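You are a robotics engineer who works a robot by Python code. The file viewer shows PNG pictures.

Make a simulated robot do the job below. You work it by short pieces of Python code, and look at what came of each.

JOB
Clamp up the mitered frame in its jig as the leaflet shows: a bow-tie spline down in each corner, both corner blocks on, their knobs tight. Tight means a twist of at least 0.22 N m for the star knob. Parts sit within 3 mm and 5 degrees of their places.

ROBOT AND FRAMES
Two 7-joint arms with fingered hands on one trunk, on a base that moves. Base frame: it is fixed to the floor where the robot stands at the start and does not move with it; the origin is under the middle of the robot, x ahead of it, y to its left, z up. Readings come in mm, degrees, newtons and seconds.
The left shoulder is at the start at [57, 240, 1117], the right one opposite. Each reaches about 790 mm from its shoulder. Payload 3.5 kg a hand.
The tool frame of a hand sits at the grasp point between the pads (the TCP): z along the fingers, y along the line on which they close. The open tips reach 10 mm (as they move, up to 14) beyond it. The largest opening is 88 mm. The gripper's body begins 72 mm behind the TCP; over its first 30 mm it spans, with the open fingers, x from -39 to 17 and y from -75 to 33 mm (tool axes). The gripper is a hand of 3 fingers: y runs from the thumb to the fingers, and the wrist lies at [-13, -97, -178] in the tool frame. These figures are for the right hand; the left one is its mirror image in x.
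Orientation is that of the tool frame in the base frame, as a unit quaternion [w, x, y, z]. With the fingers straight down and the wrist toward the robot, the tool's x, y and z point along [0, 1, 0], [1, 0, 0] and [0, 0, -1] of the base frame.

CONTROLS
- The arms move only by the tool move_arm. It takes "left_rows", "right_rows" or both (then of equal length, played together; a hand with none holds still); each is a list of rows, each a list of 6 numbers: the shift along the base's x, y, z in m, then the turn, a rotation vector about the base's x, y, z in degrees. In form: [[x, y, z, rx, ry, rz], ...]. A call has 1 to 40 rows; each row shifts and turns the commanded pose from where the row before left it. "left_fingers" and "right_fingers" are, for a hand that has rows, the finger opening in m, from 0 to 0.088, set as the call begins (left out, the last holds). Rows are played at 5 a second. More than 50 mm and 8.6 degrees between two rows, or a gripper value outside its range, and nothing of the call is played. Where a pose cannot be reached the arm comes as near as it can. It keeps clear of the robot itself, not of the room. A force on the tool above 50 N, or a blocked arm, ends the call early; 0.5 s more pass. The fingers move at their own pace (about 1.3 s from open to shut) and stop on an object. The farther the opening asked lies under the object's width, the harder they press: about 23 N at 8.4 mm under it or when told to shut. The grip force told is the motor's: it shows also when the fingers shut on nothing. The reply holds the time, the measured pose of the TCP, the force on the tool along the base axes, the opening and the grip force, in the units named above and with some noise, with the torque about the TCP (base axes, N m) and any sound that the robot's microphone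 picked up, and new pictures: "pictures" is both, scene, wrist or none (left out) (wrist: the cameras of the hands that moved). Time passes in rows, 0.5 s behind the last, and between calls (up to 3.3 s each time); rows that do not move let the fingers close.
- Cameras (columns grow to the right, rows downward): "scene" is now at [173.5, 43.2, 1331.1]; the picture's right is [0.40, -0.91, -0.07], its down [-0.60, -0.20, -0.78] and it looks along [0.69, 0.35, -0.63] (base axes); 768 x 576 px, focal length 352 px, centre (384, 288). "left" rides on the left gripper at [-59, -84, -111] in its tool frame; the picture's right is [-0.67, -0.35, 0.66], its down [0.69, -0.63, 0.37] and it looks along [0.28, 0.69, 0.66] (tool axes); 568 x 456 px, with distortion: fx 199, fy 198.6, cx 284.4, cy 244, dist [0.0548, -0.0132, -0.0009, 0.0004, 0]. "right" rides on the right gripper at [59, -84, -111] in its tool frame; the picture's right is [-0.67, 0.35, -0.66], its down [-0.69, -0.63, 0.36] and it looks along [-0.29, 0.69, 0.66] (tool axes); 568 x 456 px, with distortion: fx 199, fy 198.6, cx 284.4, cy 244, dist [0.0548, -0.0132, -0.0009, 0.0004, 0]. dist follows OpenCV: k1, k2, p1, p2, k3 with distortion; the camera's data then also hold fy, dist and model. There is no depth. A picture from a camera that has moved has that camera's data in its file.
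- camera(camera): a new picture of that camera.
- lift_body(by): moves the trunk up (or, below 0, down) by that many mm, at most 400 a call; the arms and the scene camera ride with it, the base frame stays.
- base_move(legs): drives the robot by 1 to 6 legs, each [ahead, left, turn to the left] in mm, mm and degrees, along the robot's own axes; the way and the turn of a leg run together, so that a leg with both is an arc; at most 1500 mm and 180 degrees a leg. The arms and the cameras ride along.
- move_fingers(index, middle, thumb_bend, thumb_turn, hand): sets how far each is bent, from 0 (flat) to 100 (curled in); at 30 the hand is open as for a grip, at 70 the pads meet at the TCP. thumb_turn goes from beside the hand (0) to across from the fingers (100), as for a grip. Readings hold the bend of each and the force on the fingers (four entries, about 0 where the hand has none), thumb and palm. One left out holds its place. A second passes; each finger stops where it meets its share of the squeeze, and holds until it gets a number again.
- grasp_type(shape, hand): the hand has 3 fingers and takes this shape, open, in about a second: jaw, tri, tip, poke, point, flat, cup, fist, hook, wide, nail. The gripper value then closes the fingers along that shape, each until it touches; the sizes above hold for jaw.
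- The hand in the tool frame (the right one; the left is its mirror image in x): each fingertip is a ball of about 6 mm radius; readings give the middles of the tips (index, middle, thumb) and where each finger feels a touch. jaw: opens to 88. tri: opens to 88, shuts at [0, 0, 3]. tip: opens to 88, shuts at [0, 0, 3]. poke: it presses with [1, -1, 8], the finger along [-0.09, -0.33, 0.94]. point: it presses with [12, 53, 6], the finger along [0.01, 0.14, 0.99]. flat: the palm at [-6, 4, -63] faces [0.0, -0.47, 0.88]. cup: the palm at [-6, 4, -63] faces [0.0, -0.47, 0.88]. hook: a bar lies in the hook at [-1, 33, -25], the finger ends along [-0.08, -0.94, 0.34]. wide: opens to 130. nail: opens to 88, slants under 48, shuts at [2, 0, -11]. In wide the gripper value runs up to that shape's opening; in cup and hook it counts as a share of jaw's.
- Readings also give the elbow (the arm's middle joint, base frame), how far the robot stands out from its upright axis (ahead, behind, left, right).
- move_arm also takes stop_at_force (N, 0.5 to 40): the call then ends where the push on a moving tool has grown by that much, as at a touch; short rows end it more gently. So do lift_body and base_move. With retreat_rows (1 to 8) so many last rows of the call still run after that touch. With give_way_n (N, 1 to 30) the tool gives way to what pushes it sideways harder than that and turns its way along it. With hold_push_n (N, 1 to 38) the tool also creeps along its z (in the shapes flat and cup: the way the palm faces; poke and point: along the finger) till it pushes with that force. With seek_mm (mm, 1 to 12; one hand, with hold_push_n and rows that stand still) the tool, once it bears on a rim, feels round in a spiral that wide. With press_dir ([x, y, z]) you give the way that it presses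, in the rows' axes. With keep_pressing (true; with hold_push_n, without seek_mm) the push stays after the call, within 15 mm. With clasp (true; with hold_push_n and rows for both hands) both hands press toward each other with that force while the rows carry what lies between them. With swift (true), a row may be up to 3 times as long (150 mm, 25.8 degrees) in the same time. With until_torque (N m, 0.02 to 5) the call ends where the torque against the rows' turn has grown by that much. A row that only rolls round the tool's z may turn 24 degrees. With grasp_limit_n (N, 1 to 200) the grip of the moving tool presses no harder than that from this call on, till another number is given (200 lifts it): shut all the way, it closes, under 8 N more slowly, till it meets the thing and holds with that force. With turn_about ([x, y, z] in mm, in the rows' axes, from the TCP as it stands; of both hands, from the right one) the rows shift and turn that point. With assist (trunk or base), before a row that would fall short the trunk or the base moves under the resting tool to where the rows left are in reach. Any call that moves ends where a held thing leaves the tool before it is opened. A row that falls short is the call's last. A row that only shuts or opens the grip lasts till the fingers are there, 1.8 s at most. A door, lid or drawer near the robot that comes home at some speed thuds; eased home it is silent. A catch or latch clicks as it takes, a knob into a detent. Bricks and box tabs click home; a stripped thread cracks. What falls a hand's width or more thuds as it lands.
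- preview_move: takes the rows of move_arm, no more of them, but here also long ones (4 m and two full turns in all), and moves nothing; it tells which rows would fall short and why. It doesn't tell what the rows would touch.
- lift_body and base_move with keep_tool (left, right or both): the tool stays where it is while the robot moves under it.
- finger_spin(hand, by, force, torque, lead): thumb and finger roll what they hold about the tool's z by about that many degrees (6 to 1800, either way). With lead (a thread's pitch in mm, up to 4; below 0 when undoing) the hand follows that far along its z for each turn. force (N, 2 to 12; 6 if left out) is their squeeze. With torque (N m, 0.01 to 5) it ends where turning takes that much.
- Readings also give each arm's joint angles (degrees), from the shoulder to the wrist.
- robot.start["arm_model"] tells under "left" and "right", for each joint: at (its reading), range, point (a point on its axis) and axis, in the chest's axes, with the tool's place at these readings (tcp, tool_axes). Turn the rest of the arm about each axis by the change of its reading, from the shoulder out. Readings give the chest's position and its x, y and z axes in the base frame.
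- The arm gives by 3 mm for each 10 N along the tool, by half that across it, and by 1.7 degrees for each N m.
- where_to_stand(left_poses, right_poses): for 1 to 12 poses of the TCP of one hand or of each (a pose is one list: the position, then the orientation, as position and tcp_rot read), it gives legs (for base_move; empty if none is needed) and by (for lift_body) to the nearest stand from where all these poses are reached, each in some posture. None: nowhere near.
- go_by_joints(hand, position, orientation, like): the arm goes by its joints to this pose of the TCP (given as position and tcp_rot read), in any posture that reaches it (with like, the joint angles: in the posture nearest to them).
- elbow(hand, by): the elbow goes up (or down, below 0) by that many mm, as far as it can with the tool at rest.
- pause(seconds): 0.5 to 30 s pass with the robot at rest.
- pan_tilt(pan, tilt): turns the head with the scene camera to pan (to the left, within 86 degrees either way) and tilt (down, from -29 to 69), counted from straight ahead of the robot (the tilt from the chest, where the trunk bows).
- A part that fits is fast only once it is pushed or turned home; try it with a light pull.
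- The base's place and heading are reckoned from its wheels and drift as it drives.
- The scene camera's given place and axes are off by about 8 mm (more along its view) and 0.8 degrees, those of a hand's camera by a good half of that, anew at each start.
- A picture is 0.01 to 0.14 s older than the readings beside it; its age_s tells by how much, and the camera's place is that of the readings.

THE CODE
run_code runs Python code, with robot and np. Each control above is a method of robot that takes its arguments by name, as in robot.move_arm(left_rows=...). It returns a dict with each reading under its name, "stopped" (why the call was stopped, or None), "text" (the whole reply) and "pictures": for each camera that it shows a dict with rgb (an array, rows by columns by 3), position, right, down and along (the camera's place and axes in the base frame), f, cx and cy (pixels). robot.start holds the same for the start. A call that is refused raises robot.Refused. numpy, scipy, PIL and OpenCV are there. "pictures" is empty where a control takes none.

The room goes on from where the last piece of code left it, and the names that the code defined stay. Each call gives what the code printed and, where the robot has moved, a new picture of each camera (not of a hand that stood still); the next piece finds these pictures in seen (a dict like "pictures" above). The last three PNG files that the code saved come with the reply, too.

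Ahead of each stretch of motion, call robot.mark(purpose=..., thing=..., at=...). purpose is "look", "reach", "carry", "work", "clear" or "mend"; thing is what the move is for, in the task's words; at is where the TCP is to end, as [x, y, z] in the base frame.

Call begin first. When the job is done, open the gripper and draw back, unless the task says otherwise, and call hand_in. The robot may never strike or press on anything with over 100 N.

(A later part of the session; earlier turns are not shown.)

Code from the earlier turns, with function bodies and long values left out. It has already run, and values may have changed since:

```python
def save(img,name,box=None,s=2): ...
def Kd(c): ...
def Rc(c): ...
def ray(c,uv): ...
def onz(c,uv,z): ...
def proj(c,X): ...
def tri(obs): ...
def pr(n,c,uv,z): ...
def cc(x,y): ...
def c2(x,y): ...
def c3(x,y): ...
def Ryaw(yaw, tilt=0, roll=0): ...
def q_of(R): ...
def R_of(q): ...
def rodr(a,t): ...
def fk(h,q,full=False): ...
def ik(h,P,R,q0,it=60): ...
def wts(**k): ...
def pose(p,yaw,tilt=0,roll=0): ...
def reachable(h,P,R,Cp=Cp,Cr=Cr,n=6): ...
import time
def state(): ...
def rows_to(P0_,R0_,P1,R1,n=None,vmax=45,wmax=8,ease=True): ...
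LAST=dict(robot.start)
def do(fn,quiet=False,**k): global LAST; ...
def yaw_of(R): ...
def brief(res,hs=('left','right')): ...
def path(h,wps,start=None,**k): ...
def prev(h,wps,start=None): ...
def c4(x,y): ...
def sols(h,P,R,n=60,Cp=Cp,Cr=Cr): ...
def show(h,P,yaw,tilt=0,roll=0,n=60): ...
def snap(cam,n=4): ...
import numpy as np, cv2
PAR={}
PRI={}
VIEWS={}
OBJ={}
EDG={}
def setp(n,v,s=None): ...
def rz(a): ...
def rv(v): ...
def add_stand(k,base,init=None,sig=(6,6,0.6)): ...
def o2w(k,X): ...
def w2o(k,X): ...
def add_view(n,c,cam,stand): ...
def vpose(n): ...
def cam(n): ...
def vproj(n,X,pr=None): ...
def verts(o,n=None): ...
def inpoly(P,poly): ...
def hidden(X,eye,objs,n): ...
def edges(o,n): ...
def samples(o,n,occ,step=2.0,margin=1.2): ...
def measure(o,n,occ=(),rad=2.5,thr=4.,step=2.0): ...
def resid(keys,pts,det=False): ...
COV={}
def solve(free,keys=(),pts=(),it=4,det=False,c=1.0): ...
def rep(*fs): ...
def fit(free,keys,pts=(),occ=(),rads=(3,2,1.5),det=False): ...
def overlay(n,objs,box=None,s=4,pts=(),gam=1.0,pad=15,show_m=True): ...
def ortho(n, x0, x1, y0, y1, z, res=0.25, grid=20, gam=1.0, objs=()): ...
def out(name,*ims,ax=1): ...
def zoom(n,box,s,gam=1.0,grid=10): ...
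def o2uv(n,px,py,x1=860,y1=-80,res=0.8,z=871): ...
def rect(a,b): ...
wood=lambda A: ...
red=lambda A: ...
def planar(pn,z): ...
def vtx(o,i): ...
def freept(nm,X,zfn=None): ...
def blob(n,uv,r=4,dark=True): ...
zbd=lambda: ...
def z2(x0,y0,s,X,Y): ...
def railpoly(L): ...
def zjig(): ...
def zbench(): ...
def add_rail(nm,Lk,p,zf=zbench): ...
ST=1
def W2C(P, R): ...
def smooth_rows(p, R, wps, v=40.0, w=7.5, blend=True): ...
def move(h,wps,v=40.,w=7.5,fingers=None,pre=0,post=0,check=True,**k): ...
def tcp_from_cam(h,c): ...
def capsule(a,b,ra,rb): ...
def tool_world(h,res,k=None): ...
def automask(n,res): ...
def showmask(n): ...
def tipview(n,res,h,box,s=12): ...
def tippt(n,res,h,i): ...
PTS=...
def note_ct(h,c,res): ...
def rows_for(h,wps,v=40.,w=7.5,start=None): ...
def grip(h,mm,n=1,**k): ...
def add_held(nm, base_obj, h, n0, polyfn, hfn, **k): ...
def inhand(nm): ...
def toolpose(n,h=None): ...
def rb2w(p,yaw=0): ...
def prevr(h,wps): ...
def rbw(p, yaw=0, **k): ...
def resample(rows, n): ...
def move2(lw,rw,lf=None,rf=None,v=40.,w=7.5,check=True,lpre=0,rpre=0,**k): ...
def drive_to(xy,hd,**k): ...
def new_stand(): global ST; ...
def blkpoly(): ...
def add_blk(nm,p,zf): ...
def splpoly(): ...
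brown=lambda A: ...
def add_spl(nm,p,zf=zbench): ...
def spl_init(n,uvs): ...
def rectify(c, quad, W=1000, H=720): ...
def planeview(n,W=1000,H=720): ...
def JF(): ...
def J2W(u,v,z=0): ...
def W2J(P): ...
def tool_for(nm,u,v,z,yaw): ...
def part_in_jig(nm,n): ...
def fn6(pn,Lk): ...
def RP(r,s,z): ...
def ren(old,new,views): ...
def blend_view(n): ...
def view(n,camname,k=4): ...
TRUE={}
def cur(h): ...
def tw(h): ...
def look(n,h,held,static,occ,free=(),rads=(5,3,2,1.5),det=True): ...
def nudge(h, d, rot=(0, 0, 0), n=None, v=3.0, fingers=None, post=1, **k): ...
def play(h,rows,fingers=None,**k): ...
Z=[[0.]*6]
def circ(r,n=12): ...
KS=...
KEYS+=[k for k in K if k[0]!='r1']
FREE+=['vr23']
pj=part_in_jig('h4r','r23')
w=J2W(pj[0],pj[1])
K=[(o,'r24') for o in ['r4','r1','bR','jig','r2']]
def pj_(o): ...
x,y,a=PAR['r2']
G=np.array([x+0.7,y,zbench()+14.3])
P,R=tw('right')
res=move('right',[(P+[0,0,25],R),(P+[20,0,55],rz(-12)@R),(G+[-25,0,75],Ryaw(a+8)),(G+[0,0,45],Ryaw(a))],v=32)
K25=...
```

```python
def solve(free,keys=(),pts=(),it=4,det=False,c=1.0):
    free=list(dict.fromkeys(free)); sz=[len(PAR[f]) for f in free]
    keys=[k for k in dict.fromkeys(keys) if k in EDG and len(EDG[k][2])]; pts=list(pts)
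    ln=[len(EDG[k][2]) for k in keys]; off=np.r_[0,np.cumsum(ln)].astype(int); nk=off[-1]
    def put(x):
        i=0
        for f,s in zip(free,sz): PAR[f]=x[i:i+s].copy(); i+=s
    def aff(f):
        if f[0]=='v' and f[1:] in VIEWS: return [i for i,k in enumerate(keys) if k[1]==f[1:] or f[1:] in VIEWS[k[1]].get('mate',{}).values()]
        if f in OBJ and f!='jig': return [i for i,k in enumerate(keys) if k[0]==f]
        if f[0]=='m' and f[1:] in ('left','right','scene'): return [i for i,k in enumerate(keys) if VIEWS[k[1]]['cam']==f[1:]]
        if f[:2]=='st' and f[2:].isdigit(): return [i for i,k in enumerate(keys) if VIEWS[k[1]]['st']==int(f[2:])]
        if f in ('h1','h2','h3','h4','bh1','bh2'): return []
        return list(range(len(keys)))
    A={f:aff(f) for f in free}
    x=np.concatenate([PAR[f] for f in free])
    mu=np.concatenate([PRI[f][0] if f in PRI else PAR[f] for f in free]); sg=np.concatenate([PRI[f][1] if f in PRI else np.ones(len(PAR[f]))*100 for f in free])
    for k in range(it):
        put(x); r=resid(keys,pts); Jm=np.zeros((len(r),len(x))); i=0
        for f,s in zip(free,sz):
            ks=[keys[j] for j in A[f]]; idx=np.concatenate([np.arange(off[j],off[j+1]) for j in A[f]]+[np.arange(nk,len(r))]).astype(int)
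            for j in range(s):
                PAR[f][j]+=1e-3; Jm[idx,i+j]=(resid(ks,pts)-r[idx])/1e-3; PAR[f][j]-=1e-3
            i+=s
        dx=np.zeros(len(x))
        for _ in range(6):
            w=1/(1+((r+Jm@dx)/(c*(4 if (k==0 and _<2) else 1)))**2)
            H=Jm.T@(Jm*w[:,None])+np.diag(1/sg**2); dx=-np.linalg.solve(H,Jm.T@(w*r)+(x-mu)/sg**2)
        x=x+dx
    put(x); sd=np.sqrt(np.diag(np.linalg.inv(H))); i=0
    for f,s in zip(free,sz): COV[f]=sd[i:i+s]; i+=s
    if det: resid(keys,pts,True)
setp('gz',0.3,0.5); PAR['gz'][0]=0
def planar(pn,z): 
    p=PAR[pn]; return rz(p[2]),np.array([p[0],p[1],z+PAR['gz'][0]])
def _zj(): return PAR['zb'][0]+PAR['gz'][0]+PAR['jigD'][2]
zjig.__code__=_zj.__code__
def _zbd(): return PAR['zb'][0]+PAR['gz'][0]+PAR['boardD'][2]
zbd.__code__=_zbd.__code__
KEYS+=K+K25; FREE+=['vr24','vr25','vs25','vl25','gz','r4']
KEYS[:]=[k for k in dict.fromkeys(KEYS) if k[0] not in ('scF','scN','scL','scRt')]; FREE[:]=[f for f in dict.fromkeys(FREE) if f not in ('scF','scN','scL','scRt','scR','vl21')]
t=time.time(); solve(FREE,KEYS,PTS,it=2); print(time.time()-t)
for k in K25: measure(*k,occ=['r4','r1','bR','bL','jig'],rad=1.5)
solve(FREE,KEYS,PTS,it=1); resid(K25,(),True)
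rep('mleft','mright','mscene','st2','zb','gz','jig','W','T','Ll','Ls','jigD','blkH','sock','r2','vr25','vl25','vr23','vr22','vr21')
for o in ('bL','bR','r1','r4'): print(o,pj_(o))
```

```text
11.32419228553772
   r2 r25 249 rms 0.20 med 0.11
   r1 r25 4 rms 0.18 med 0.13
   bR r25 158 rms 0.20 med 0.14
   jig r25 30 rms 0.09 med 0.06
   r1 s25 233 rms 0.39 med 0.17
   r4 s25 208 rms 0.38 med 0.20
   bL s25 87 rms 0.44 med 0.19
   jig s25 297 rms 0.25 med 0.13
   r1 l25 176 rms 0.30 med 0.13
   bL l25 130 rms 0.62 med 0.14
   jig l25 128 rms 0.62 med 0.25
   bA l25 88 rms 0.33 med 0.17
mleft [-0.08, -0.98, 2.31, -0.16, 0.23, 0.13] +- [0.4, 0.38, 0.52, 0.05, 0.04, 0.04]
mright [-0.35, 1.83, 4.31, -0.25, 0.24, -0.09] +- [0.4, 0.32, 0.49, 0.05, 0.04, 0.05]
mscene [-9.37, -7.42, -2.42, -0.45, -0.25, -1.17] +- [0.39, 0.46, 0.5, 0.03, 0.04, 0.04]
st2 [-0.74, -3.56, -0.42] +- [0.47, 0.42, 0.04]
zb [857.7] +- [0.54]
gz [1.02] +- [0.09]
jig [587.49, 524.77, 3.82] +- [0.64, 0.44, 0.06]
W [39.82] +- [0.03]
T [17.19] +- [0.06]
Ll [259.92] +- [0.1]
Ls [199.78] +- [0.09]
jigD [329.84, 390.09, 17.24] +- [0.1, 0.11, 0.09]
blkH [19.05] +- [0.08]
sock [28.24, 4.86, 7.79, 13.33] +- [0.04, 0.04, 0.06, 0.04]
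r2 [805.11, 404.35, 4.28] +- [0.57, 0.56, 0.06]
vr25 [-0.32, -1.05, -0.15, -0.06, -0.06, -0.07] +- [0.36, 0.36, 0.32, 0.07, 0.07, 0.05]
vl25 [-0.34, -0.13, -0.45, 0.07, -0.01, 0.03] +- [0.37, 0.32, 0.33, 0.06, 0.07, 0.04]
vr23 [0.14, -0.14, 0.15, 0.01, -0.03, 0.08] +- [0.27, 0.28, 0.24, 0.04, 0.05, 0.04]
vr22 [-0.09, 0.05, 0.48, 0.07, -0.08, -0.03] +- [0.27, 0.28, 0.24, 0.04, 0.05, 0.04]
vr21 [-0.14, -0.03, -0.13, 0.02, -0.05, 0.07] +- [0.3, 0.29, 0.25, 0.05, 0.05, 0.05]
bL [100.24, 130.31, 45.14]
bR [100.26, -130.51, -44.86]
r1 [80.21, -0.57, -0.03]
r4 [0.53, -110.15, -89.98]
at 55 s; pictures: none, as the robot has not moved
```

```python
x,y,a=PAR['r2']; G=np.array([x+0.5,y,zbench()+15])
res=move('right',[(G,Ryaw(a))],v=22)
res=grip('right',31,grasp_limit_n=12); print(res.get('right_touch'))
view('r26','right')
add_held('h2r','r2','right','r26',lambda:railpoly(PAR['Ls'][0]),lambda:PAR['T'][0],wbot=0.7)
K=[(o,'r26') for o in ['h2r','bR','jig']]
fit(['vr26','h2r'],K,occ=['h2r','bR','jig'],rads=(4,3,2,1.5),det=True); rep('h2r'); TRUE['right']=('r26',LAST)
out('a.png',overlay('r26',['h2r','bR','jig'],box=[0,60,420,456],s=2.4,gam=0.8))
```

```text
t 56.1 stopped None base [176.8, 478.7, 3.7] chest [201.7, 481.2, 1120.8]
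  right [807.6, 411.6, 875.1] yaw 4.5 z [0.006, -0.005, -1.0] F [0.9, -0.2, 0.2] T [-0.03, -0.02, 0.0] w 51.8 g 0.1
  >> ["right joints allow a turn about the tool's z of: [90.0, -100.0]"]
t 57.4 stopped None base [176.8, 478.7, 3.7] chest [201.8, 481.1, 1120.7]
  right [808.0, 411.5, 874.7] yaw 4.5 z [0.006, -0.005, -1.0] F [0.0, 0.4, 0.1] T [0.0, -0.01, 0.03] w 34.4 g 11.8
  >> ["right joints allow a turn about the tool's z of: [90.0, -100.0]"]
  tips [[4.5, 21.4, 4.7], [-9.2, 21.7, 2.5], [-0.3, -25.8, 1.7]] [7.5, 3.7, 0.1, 0.1, 11.1, 0.0]
[[4.9, 18.3, 4.0], [-9.2, 17.8, 2.9], [-1.0, -21.8, 2.4]]
   h2r r26 264 rms 0.22 med 0.12
   bR r26 121 rms 0.43 med 0.17
   jig r26 28 rms 0.16 med 0.12
h2r [0.42, -0.79, 1.74, 0.09, 0.05, -0.23] +- [0.1, 0.06, 0.12, 0.11, 0.2, 0.09]
at 57 s; pictures: scene, right, a.png
```

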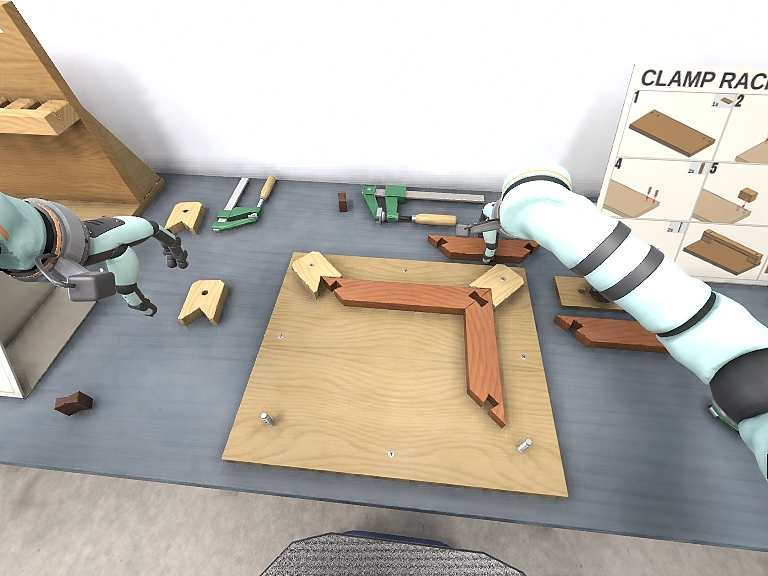

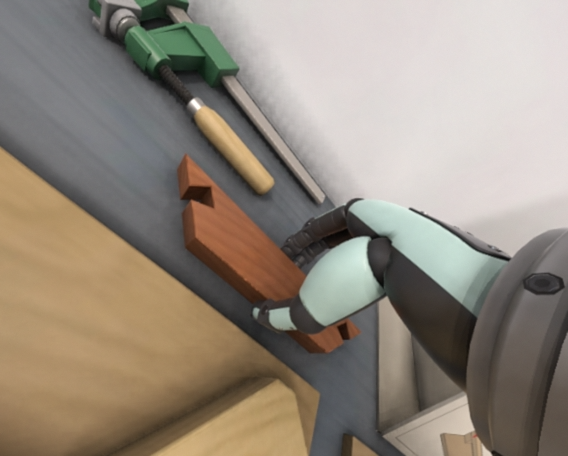

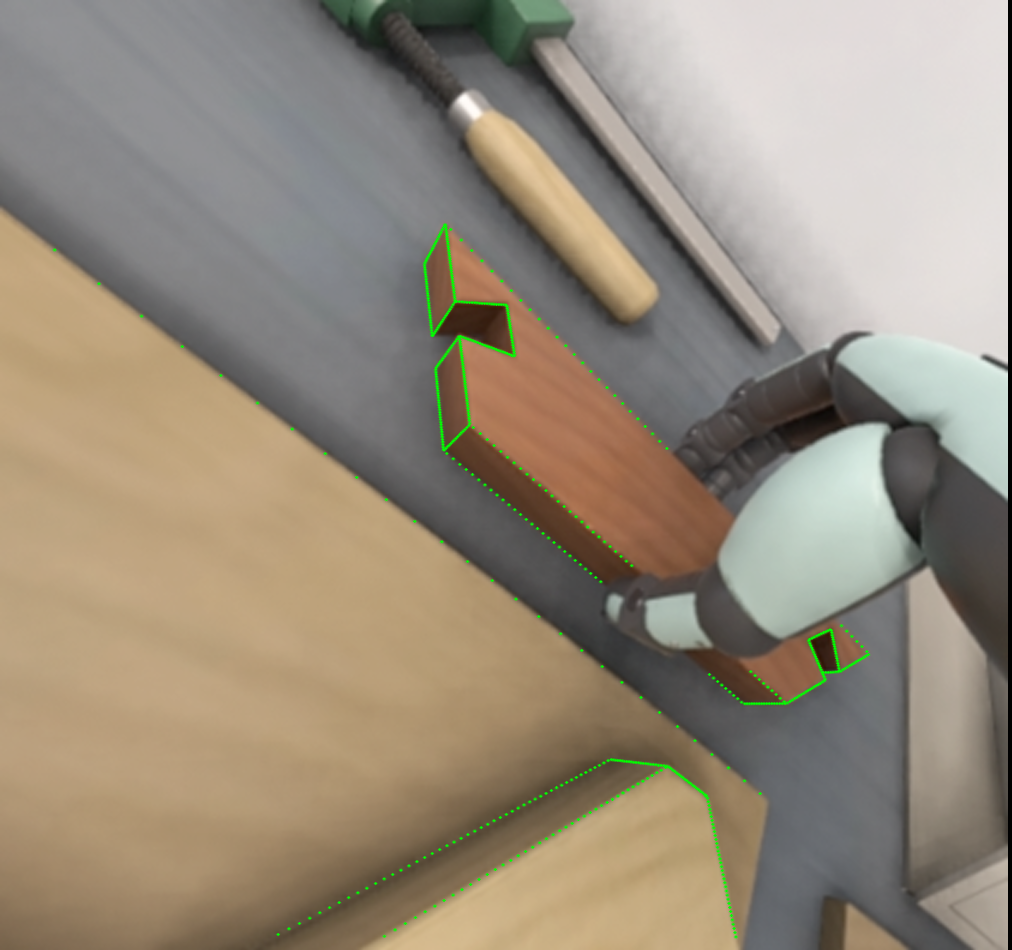

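```python
print(inhand('h2r')[1],inhand('h4r')[1],inhand('h1l')[1]); rep('vr26')
P,R=tw('right'); Pt,Rt=tool_for('h2r',-7,106.5,25,90)
robot.mark(purpose="carry",thing="short frame rail (left side)",at=list(w2o(ST,tool_for('h2r',0,110,1,90)[0])))
res=move('right',[(P+[0,0,20],R),(P+[0,0,40],R),(P+[-15,12,68],rz(5)@R),(Pt+[15,-30,22],rz(-8)@Rt),(Pt,Rt)],v=26,w=7,post=1)
print(res['right_finger forces'],res['right_elbow'])
K=look('r27','right',['h2r'],['bL','jig','r1','bA'],['h2r','bL','bR','jig','r1','r4'])
view('l27','left')
out('a.png',overlay('r27',['h2r','bL','jig','r1'],box=[0,60,420,456],s=2.4,gam=0.8))
```

```text
[-0.2 -1.  13.5] [ 0.3  0.2 15.1] [-0.1 -2.7 13.5]
vr26 [-1.35, 0.17, 0.13, 0.01, -0.11, -0.13] +- [0.16, 0.33, 0.49, 0.08, 0.09, 0.05]
t 61.3 stopped None base [176.8, 478.7, 3.7] chest [201.8, 482.7, 1120.9]
  right [574.5, 637.0, 915.6] yaw 94.6 z [-0.0, 0.006, -1.0] F [0.3, -0.5, -0.2] T [0.0, 0.0, 0.03] w 34.2 g 9.7
  >> ["right joints allow a turn about the tool's z of: [100.0, -100.0]"]
[6.1, 2.9, 0.1, 0.1, 9.0, 0.0] [544.1, 276.6, 992.1]
   bL r27 48 rms 0.20 med 0.13
   jig r27 30 rms 0.07 med 0.06
   r1 r27 79 rms 0.44 med 0.26
   bA r27 35 rms 0.53 med 0.27
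   h2r r27 253 rms 0.36 med 0.20
vr27 [-1.27, 0.15, 0.14, -0.08, 0.06, 0.05] +- [0.2, 0.32, 0.31, 0.07, 0.06, 0.04]
h2r [-0.54, -0.88, 1.73, 1.05, 0.8, 1.2] +- [0.12, 0.07, 0.13, 0.11, 0.21, 0.09]
h2r in jig [-6.65, 103.87, 24.7, 91.68, 0.85, 1.35]
at 61 s; pictures: scene, right, a.png
```

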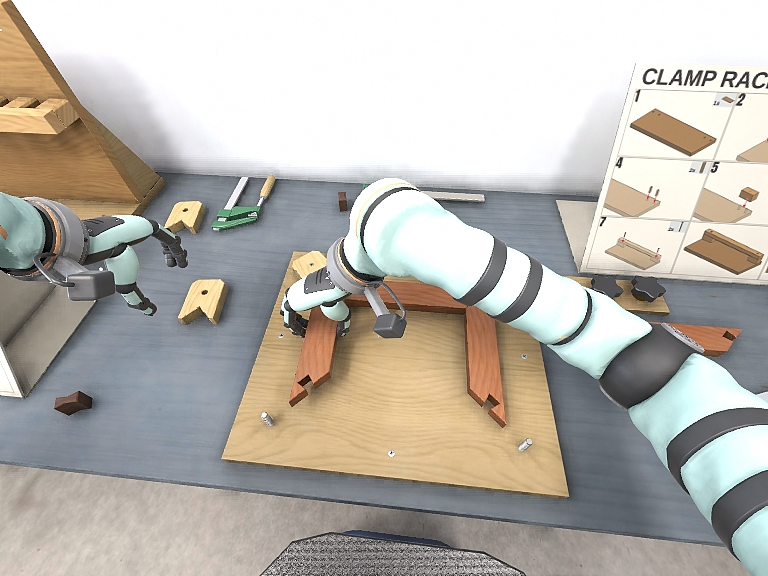

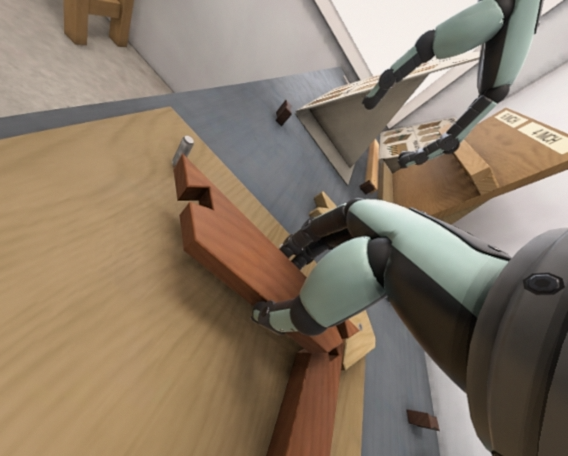

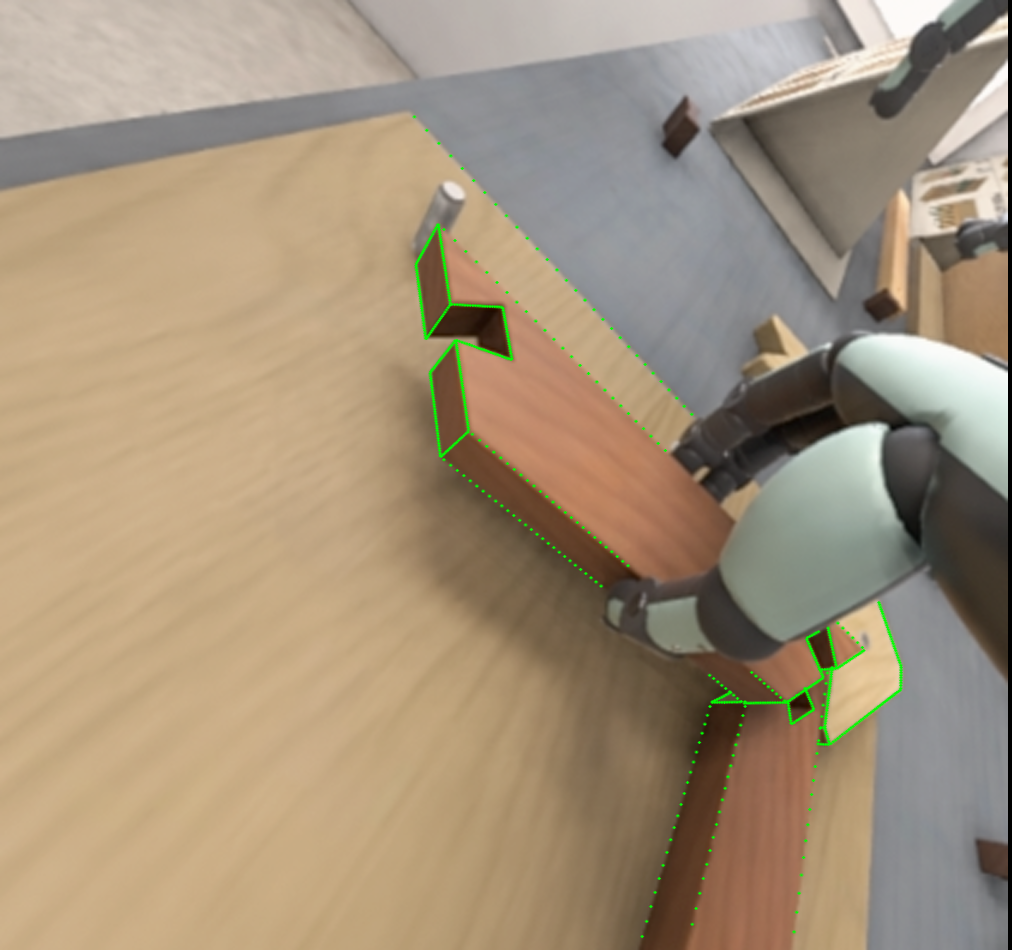

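```python
def samples(o,n,occ,step=2.0,margin=1.2):
    V=verts(o,n); pr_=vpose(n); eye,Rr=pr_; I=[];J=[];T=[]; H,W=VIEWS[n]['c']['rgb'].shape[:2]
    for i,j in edges(o,n):
        t=np.linspace(0,1,81); X=V[i]+(V[j]-V[i])*t[:,None]; Xc=(X-eye)@Rr
        ok=(Xc[:,2]>10)&(np.hypot(Xc[:,0],Xc[:,1])<2.0*Xc[:,2])
        if ok.sum()<3: continue
        t=t[ok]; u=vproj(n,X[ok],pr_); s=np.r_[0,np.cumsum(np.linalg.norm(np.diff(u,axis=0),axis=1))]; L=s[-1]
        if L<2*margin+0.5: continue
        k=int(min(60 if step>1 else 150,max(1,(L-2*margin)/step))); tt=np.interp(margin+(np.arange(k)+.5)/k*(L-2*margin),s,t)
        I+=[i]*k; J+=[j]*k; T+=list(tt)
    I=np.array(I,int);J=np.array(J,int);T=np.array(T)
    if len(T)==0: return I,J,T,np.zeros((0,2)),np.zeros((0,2))
    X=V[I]+(V[J]-V[I])*T[:,None]; u=vproj(n,X); u2=vproj(n,X+(V[J]-V[I])*1e-3)
    d=u2-u; d/=np.linalg.norm(d,axis=1)[:,None]+1e-12; nr=np.c_[-d[:,1],d[:,0]]
    ok=~hidden(X,eye,set(list(occ)+[o]),n)&(u[:,0]>5)&(u[:,1]>5)&(u[:,0]<W-6)&(u[:,1]<H-6)
    for pl in VIEWS[n].get('mask',[]): ok&=~inpoly(u,np.array(pl,float))
    return I[ok],J[ok],T[ok],u[ok],nr[ok]
K=[(o,'r27') for o in ['bL','jig','r1','bA','sA','sC']]
fit(['vr27','h2r'],K+[('h2r','r27')],occ=['h2r','bL','jig','r1'],rads=(3,1.5),det=True); rep('vr27'); print(np.round(part_in_jig('h2r','r27'),2).tolist())
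KEYS+=K; FREE+=['vr27']
res=move('right',[tool_for('h2r',-6.5,106.5,14,90),tool_for('h2r',-4,107.8,4,90)],v=8,w=1.2,post=1); print(res['right_finger forces'])
K=look('r28','right',['h2r'],['bL','jig','r1','bA','sA','sC'],['h2r','bL','bR','jig','r1','r4'])
out('a.png',overlay('r28',['h2r','bL','jig','r1'],box=[280,280,400,400],s=6,gam=0.8),zoom('r28',[280,280,400,400],6,gam=0.8,grid=0))
```

```text
bL r27 48 rms 0.21 med 0.14
   jig r27 91 rms 0.14 med 0.10
   r1 r27 83 rms 0.40 med 0.20
   bA r27 35 rms 0.52 med 0.33
   sA r27 33 rms 0.43 med 0.30
   sC r27 55 rms 0.51 med 0.14
   h2r r27 261 rms 0.31 med 0.20
vr27 [-1.14, -0.14, -0.12, -0.12, 0.0, 0.07] +- [0.15, 0.18, 0.09, 0.04, 0.03, 0.02]
[-6.87, 103.76, 24.94, 91.69, 0.86, 1.4]
t 63.0 stopped None base [176.8, 478.7, 3.7] chest [201.6, 482.9, 1121.0]
  right [574.6, 641.0, 893.8] yaw 92.5 z [0.024, 0.021, -1.0] F [-0.9, 0.5, -0.4] T [0.0, 0.0, 0.03] w 34.3 g 8.6
  >> ["right joints allow a turn about the tool's z of: [90.0, -110.0]"]
[6.3, 2.8, 0.1, 0.0, 9.0, 0.0]
   bL r28 65 rms 0.26 med 0.09
   jig r28 92 rms 0.23 med 0.13
   r1 r28 104 rms 0.42 med 0.23
   bA r28 50 rms 0.48 med 0.23
   sA r28 34 rms 0.42 med 0.34
   sC r28 54 rms 0.46 med 0.19
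   h2r r28 262 rms 0.35 med 0.24
vr28 [-0.84, 0.11, 0.31, -0.05, 0.06, -0.02] +- [0.13, 0.15, 0.08, 0.03, 0.03, 0.02]
h2r [-0.23, -0.48, 1.63, 1.49, 0.16, 0.01] +- [0.12, 0.07, 0.12, 0.11, 0.2, 0.1]
h2r in jig [-5.19, 108.48, 3.16, 88.51, -0.67, 0.28]
at 63 s; pictures: scene, right, a.png
```

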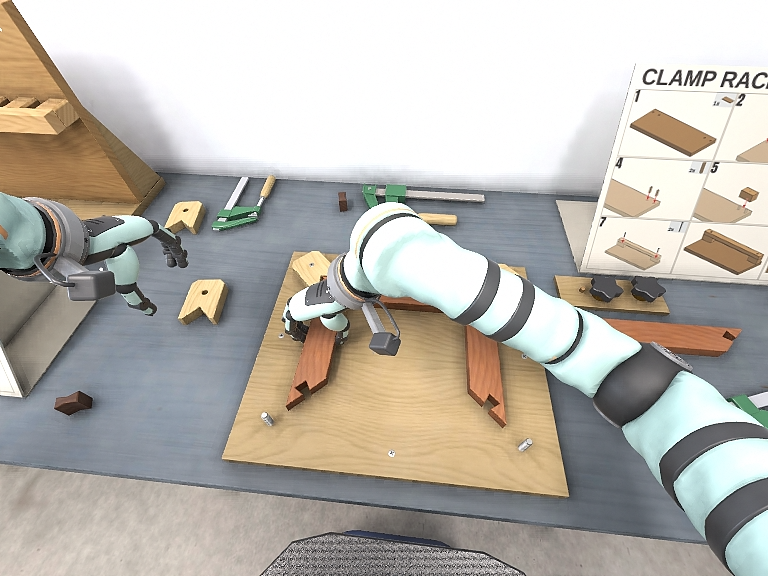

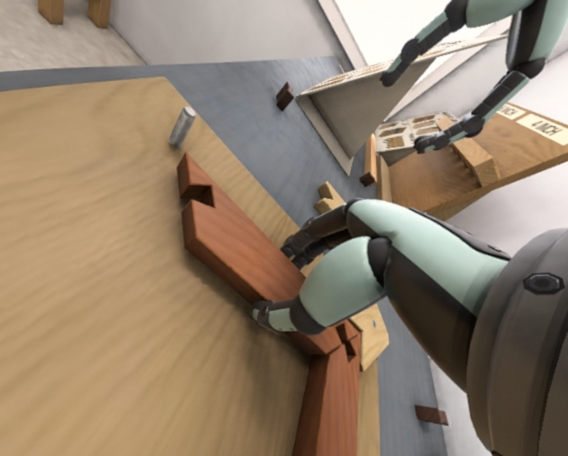

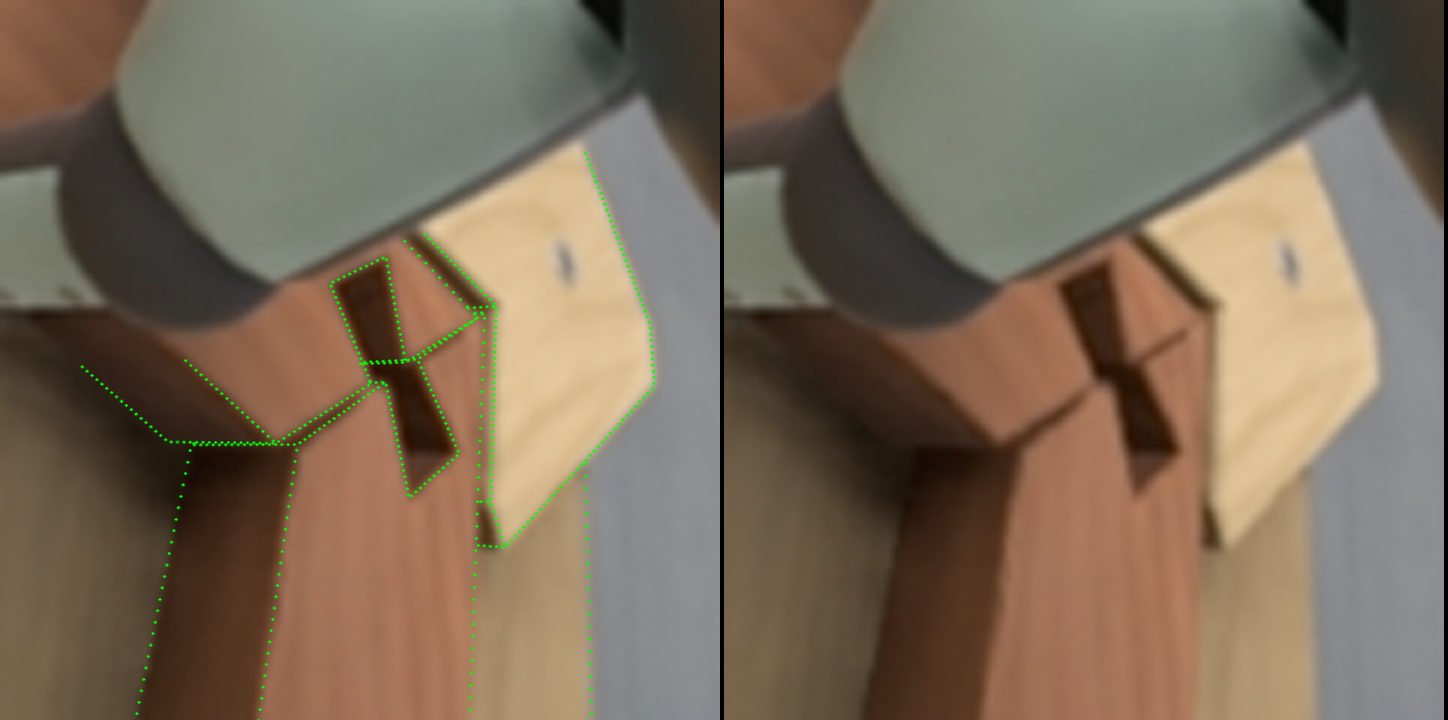

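```python
KEYS+=K; FREE+=['vr28']
res=play('right',nudge('right',[2.6,0.7,-1.4],[0,0,1.0],n=2)+nudge('right',[2.7,0.4,-0.8],n=2)+nudge('right',[0,0,-0.8],n=1)+Z*3)
K=look('r29','right',['h2r'],['bL','jig','r1','bA','sA','sC'],['h2r','bL','bR','jig','r1','r4'])
out('a.png',overlay('r29',['h2r','bL','jig','r1'],box=[280,280,400,400],s=6,gam=0.8),zoom('r29',[280,280,400,400],6,gam=0.8,grid=0))
```

```text
t 64.6 stopped None base [176.8, 478.7, 3.7] chest [201.6, 482.9, 1121.0]
  right [580.8, 643.2, 891.0] yaw 93.5 z [0.025, 0.019, -0.999] F [0.2, 0.5, -0.5] T [0.03, -0.01, 0.02] w 34.1 g 9.1
  >> ["right joints allow a turn about the tool's z of: [100.0, -100.0]"]
  ff [6.3, 3.0, 0.1, 0.0, 9.0, 0.0] mean [-0.49, 0.17, -0.61]
   bL r29 64 rms 0.25 med 0.13
   jig r29 93 rms 0.21 med 0.11
   r1 r29 85 rms 0.38 med 0.25
   bA r29 54 rms 0.46 med 0.27
   sA r29 34 rms 0.40 med 0.33
   sC r29 56 rms 0.42 med 0.18
   h2r r29 261 rms 0.35 med 0.22
vr29 [-1.06, -0.02, -0.55, -0.04, 0.07, 0.07] +- [0.12, 0.17, 0.08, 0.03, 0.03, 0.02]
h2r [-0.82, -0.66, 2.12, 1.17, 0.6, 0.41] +- [0.12, 0.07, 0.12, 0.11, 0.2, 0.09]
h2r in jig [0.33, 108.92, 1.55, 89.81, -0.11, 0.02]
at 65 s; pictures: scene, right, a.png
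```

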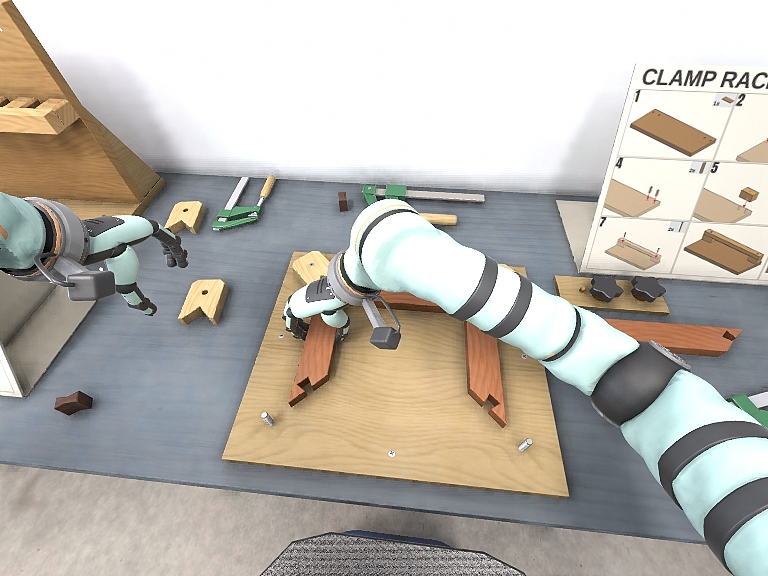

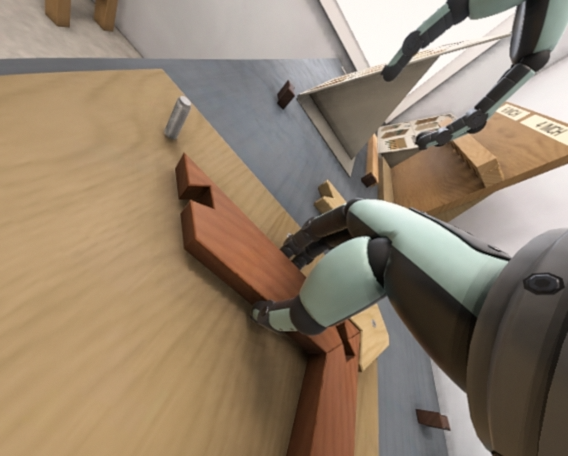

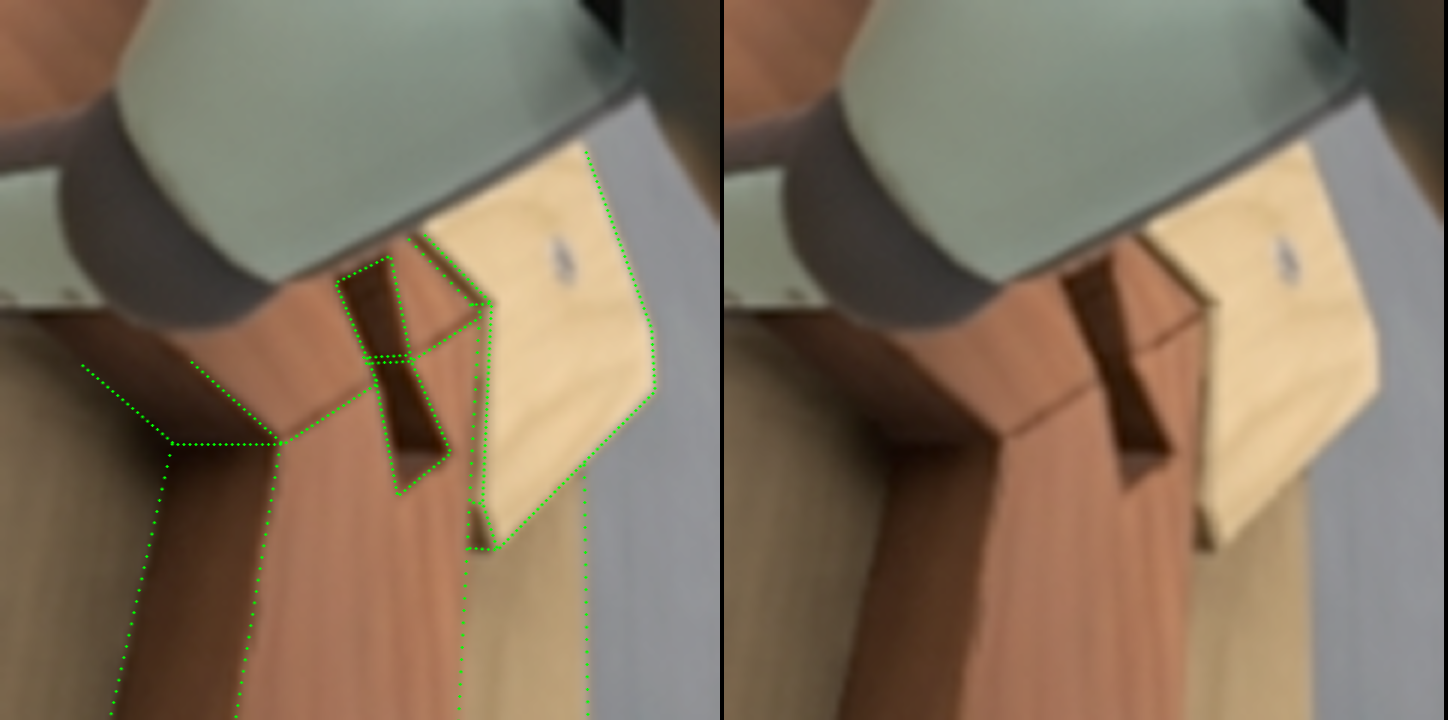

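```python
KEYS+=K; FREE+=['vr29']
res=play('right',nudge('right',[0,0.6,-0.2],[0,0,0.2],n=1)+nudge('right',[0,0,-1.4],n=2)+Z*3)
K=look('r30','right',['h2r'],['bL','jig','r1','bA','sA','sC'],['h2r','bL','bR','jig','r1','r4'],det=False)
pj=part_in_jig('h2r','r30'); w=J2W(pj[0],pj[1])
old=[n for o,n in KEYS if o=='r2']; ren('r2','r2o',old); add_rail('r2o','Ls',PAR['r2'].copy()); FREE.append('r2o'); add_rail('r2','Ls',[w[0],w[1],PAR['jig'][2]+pj[3]],zjig)
if abs(pj[1]-109.45)<0.5 and abs(pj[3]-90)<0.4:
    robot.mark(purpose="clear",thing="short frame rail (left side)",at=list(w2o(ST,tw('right')[0]+[0,0,50])))
    res=play('right',Z+Z,fingers=55)
    view('r31','right'); K=[(o,'r31') for o in ['r2','r1','bL','jig','bA','sA','sC']]
    fit(['vr31','r2'],K,occ=['r2','r1','bL','jig'],rads=(2,1.5)); TRUE['right']=('r31',LAST); print(pj_('r2'))
    out('a.png',overlay('r31',['r2','bL','jig','r1'],box=[280,280,400,400],s=6,gam=0.8),zoom('r31',[280,280,400,400],6,gam=0.8,grid=0))
```

```text
t 65.9 stopped None base [176.8, 478.7, 3.7] chest [200.8, 483.3, 1120.9]
  right [581.0, 642.9, 890.3] yaw 94.0 z [0.023, 0.017, -1.0] F [-0.6, -1.0, 3.2] T [-0.05, 0.0, 0.02] w 34.6 g 9.4
  >> ["right joints allow a turn about the tool's z of: [100.0, -100.0]"]
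  ff [6.5, 2.9, 0.0, 0.0, 9.4, 0.1] mean [0.14, 0.3, 3.67]
vr30 [-1.38, -0.13, 0.27, -0.03, 0.12, 0.06] +- [0.12, 0.16, 0.08, 0.03, 0.03, 0.02]
h2r [-0.9, -0.64, 2.64, 1.11, 1.11, -0.04] +- [0.12, 0.07, 0.13, 0.11, 0.2, 0.1]
h2r in jig [0.36, 109.23, 1.31, 89.84, 0.51, 0.0]
t 67.9 stopped None base [176.8, 478.7, 3.7] chest [201.2, 483.5, 1120.9]
  right [581.3, 642.8, 890.1] yaw 94.0 z [0.023, 0.017, -1.0] F [0.1, 0.1, -0.8] T [-0.01, 0.01, 0.01] w 53.2 g 0.0
  >> ["right joints allow a turn about the tool's z of: [100.0, -100.0]"]
  ff [0.1, 0.1, 0.0, 0.0, 0.1, 0.1] mean [-0.32, -0.07, 0.19]
[0.43, 109.38, 89.82]
at 68 s; pictures: scene, right, a.png
```

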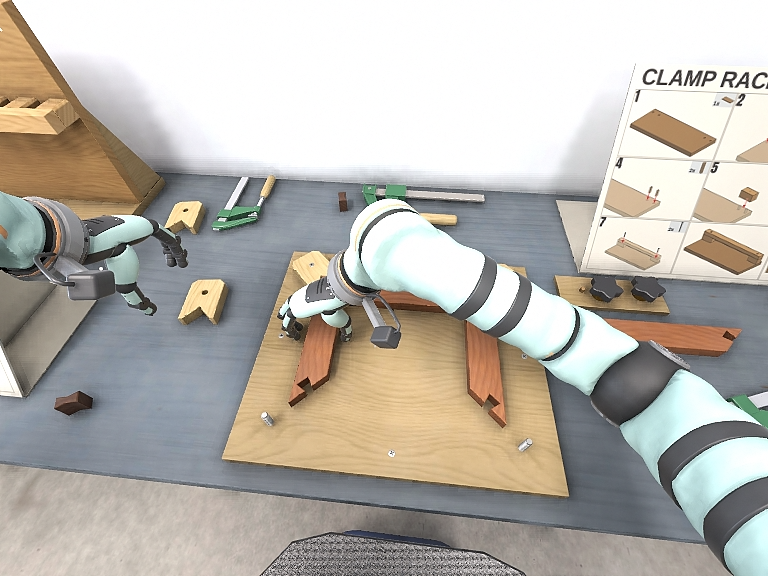

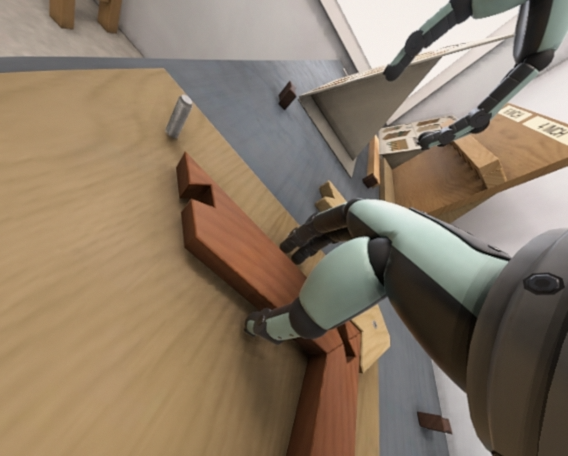

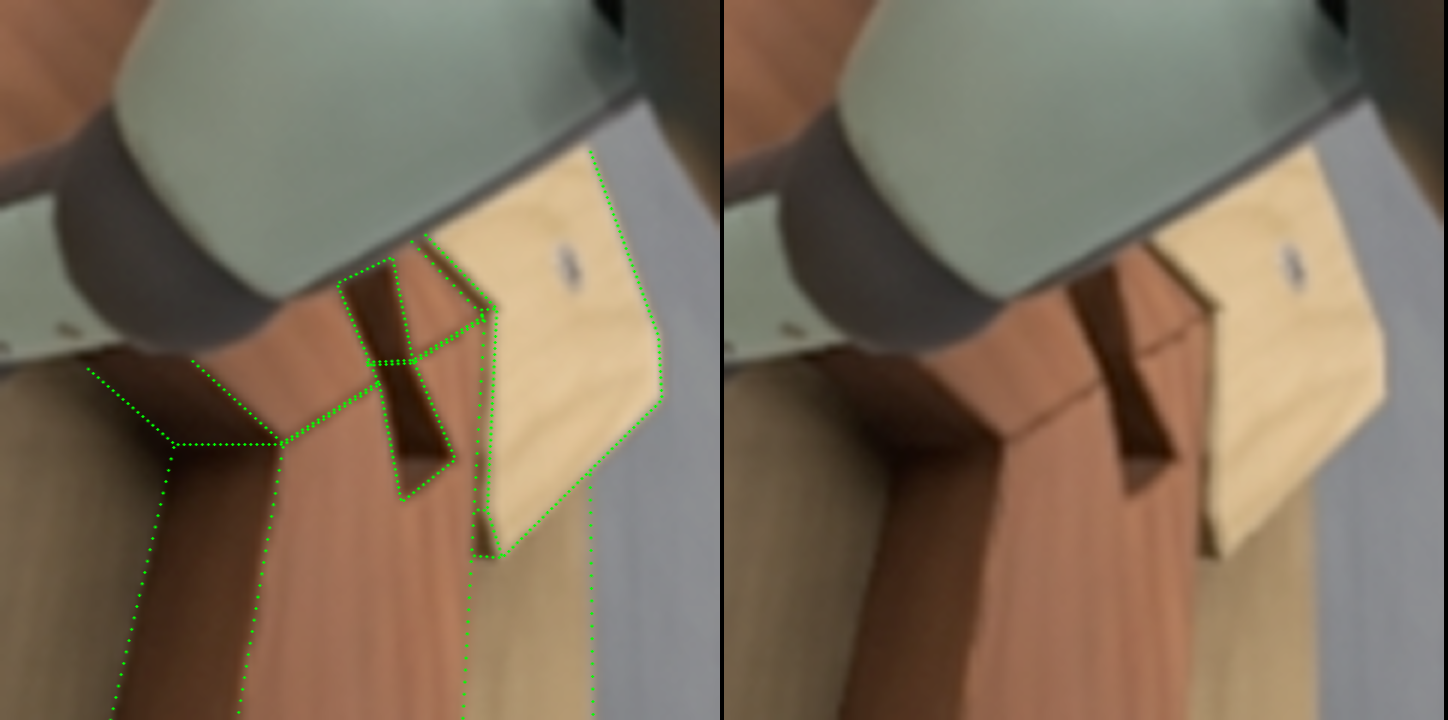

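```python
KEYS+=K; FREE+=['vr31','r2']
view('s31','scene')
fit(['vs31'],[('jig','s31'),('r4','s31'),('r3','s31')],occ=['r4'],rads=(2,1.5))
out('a.png',ortho('s31',640,790,100,300,866,res=0.25,grid=10),ortho('l8',640,790,100,300,866,res=0.25,grid=10))
out('b.png',zoom('s31',[545,262,680,325],8,gam=0.7),zoom('r9',[210,320,310,456],4,gam=0.6))
out('c.png',zoom('s5',[0,325,145,385],8,gam=0.6),zoom('s2',[505,295,610,350],8,gam=0.6),ax=0)
```

```text
at 68 s; pictures: a.png, b.png, c.png
```

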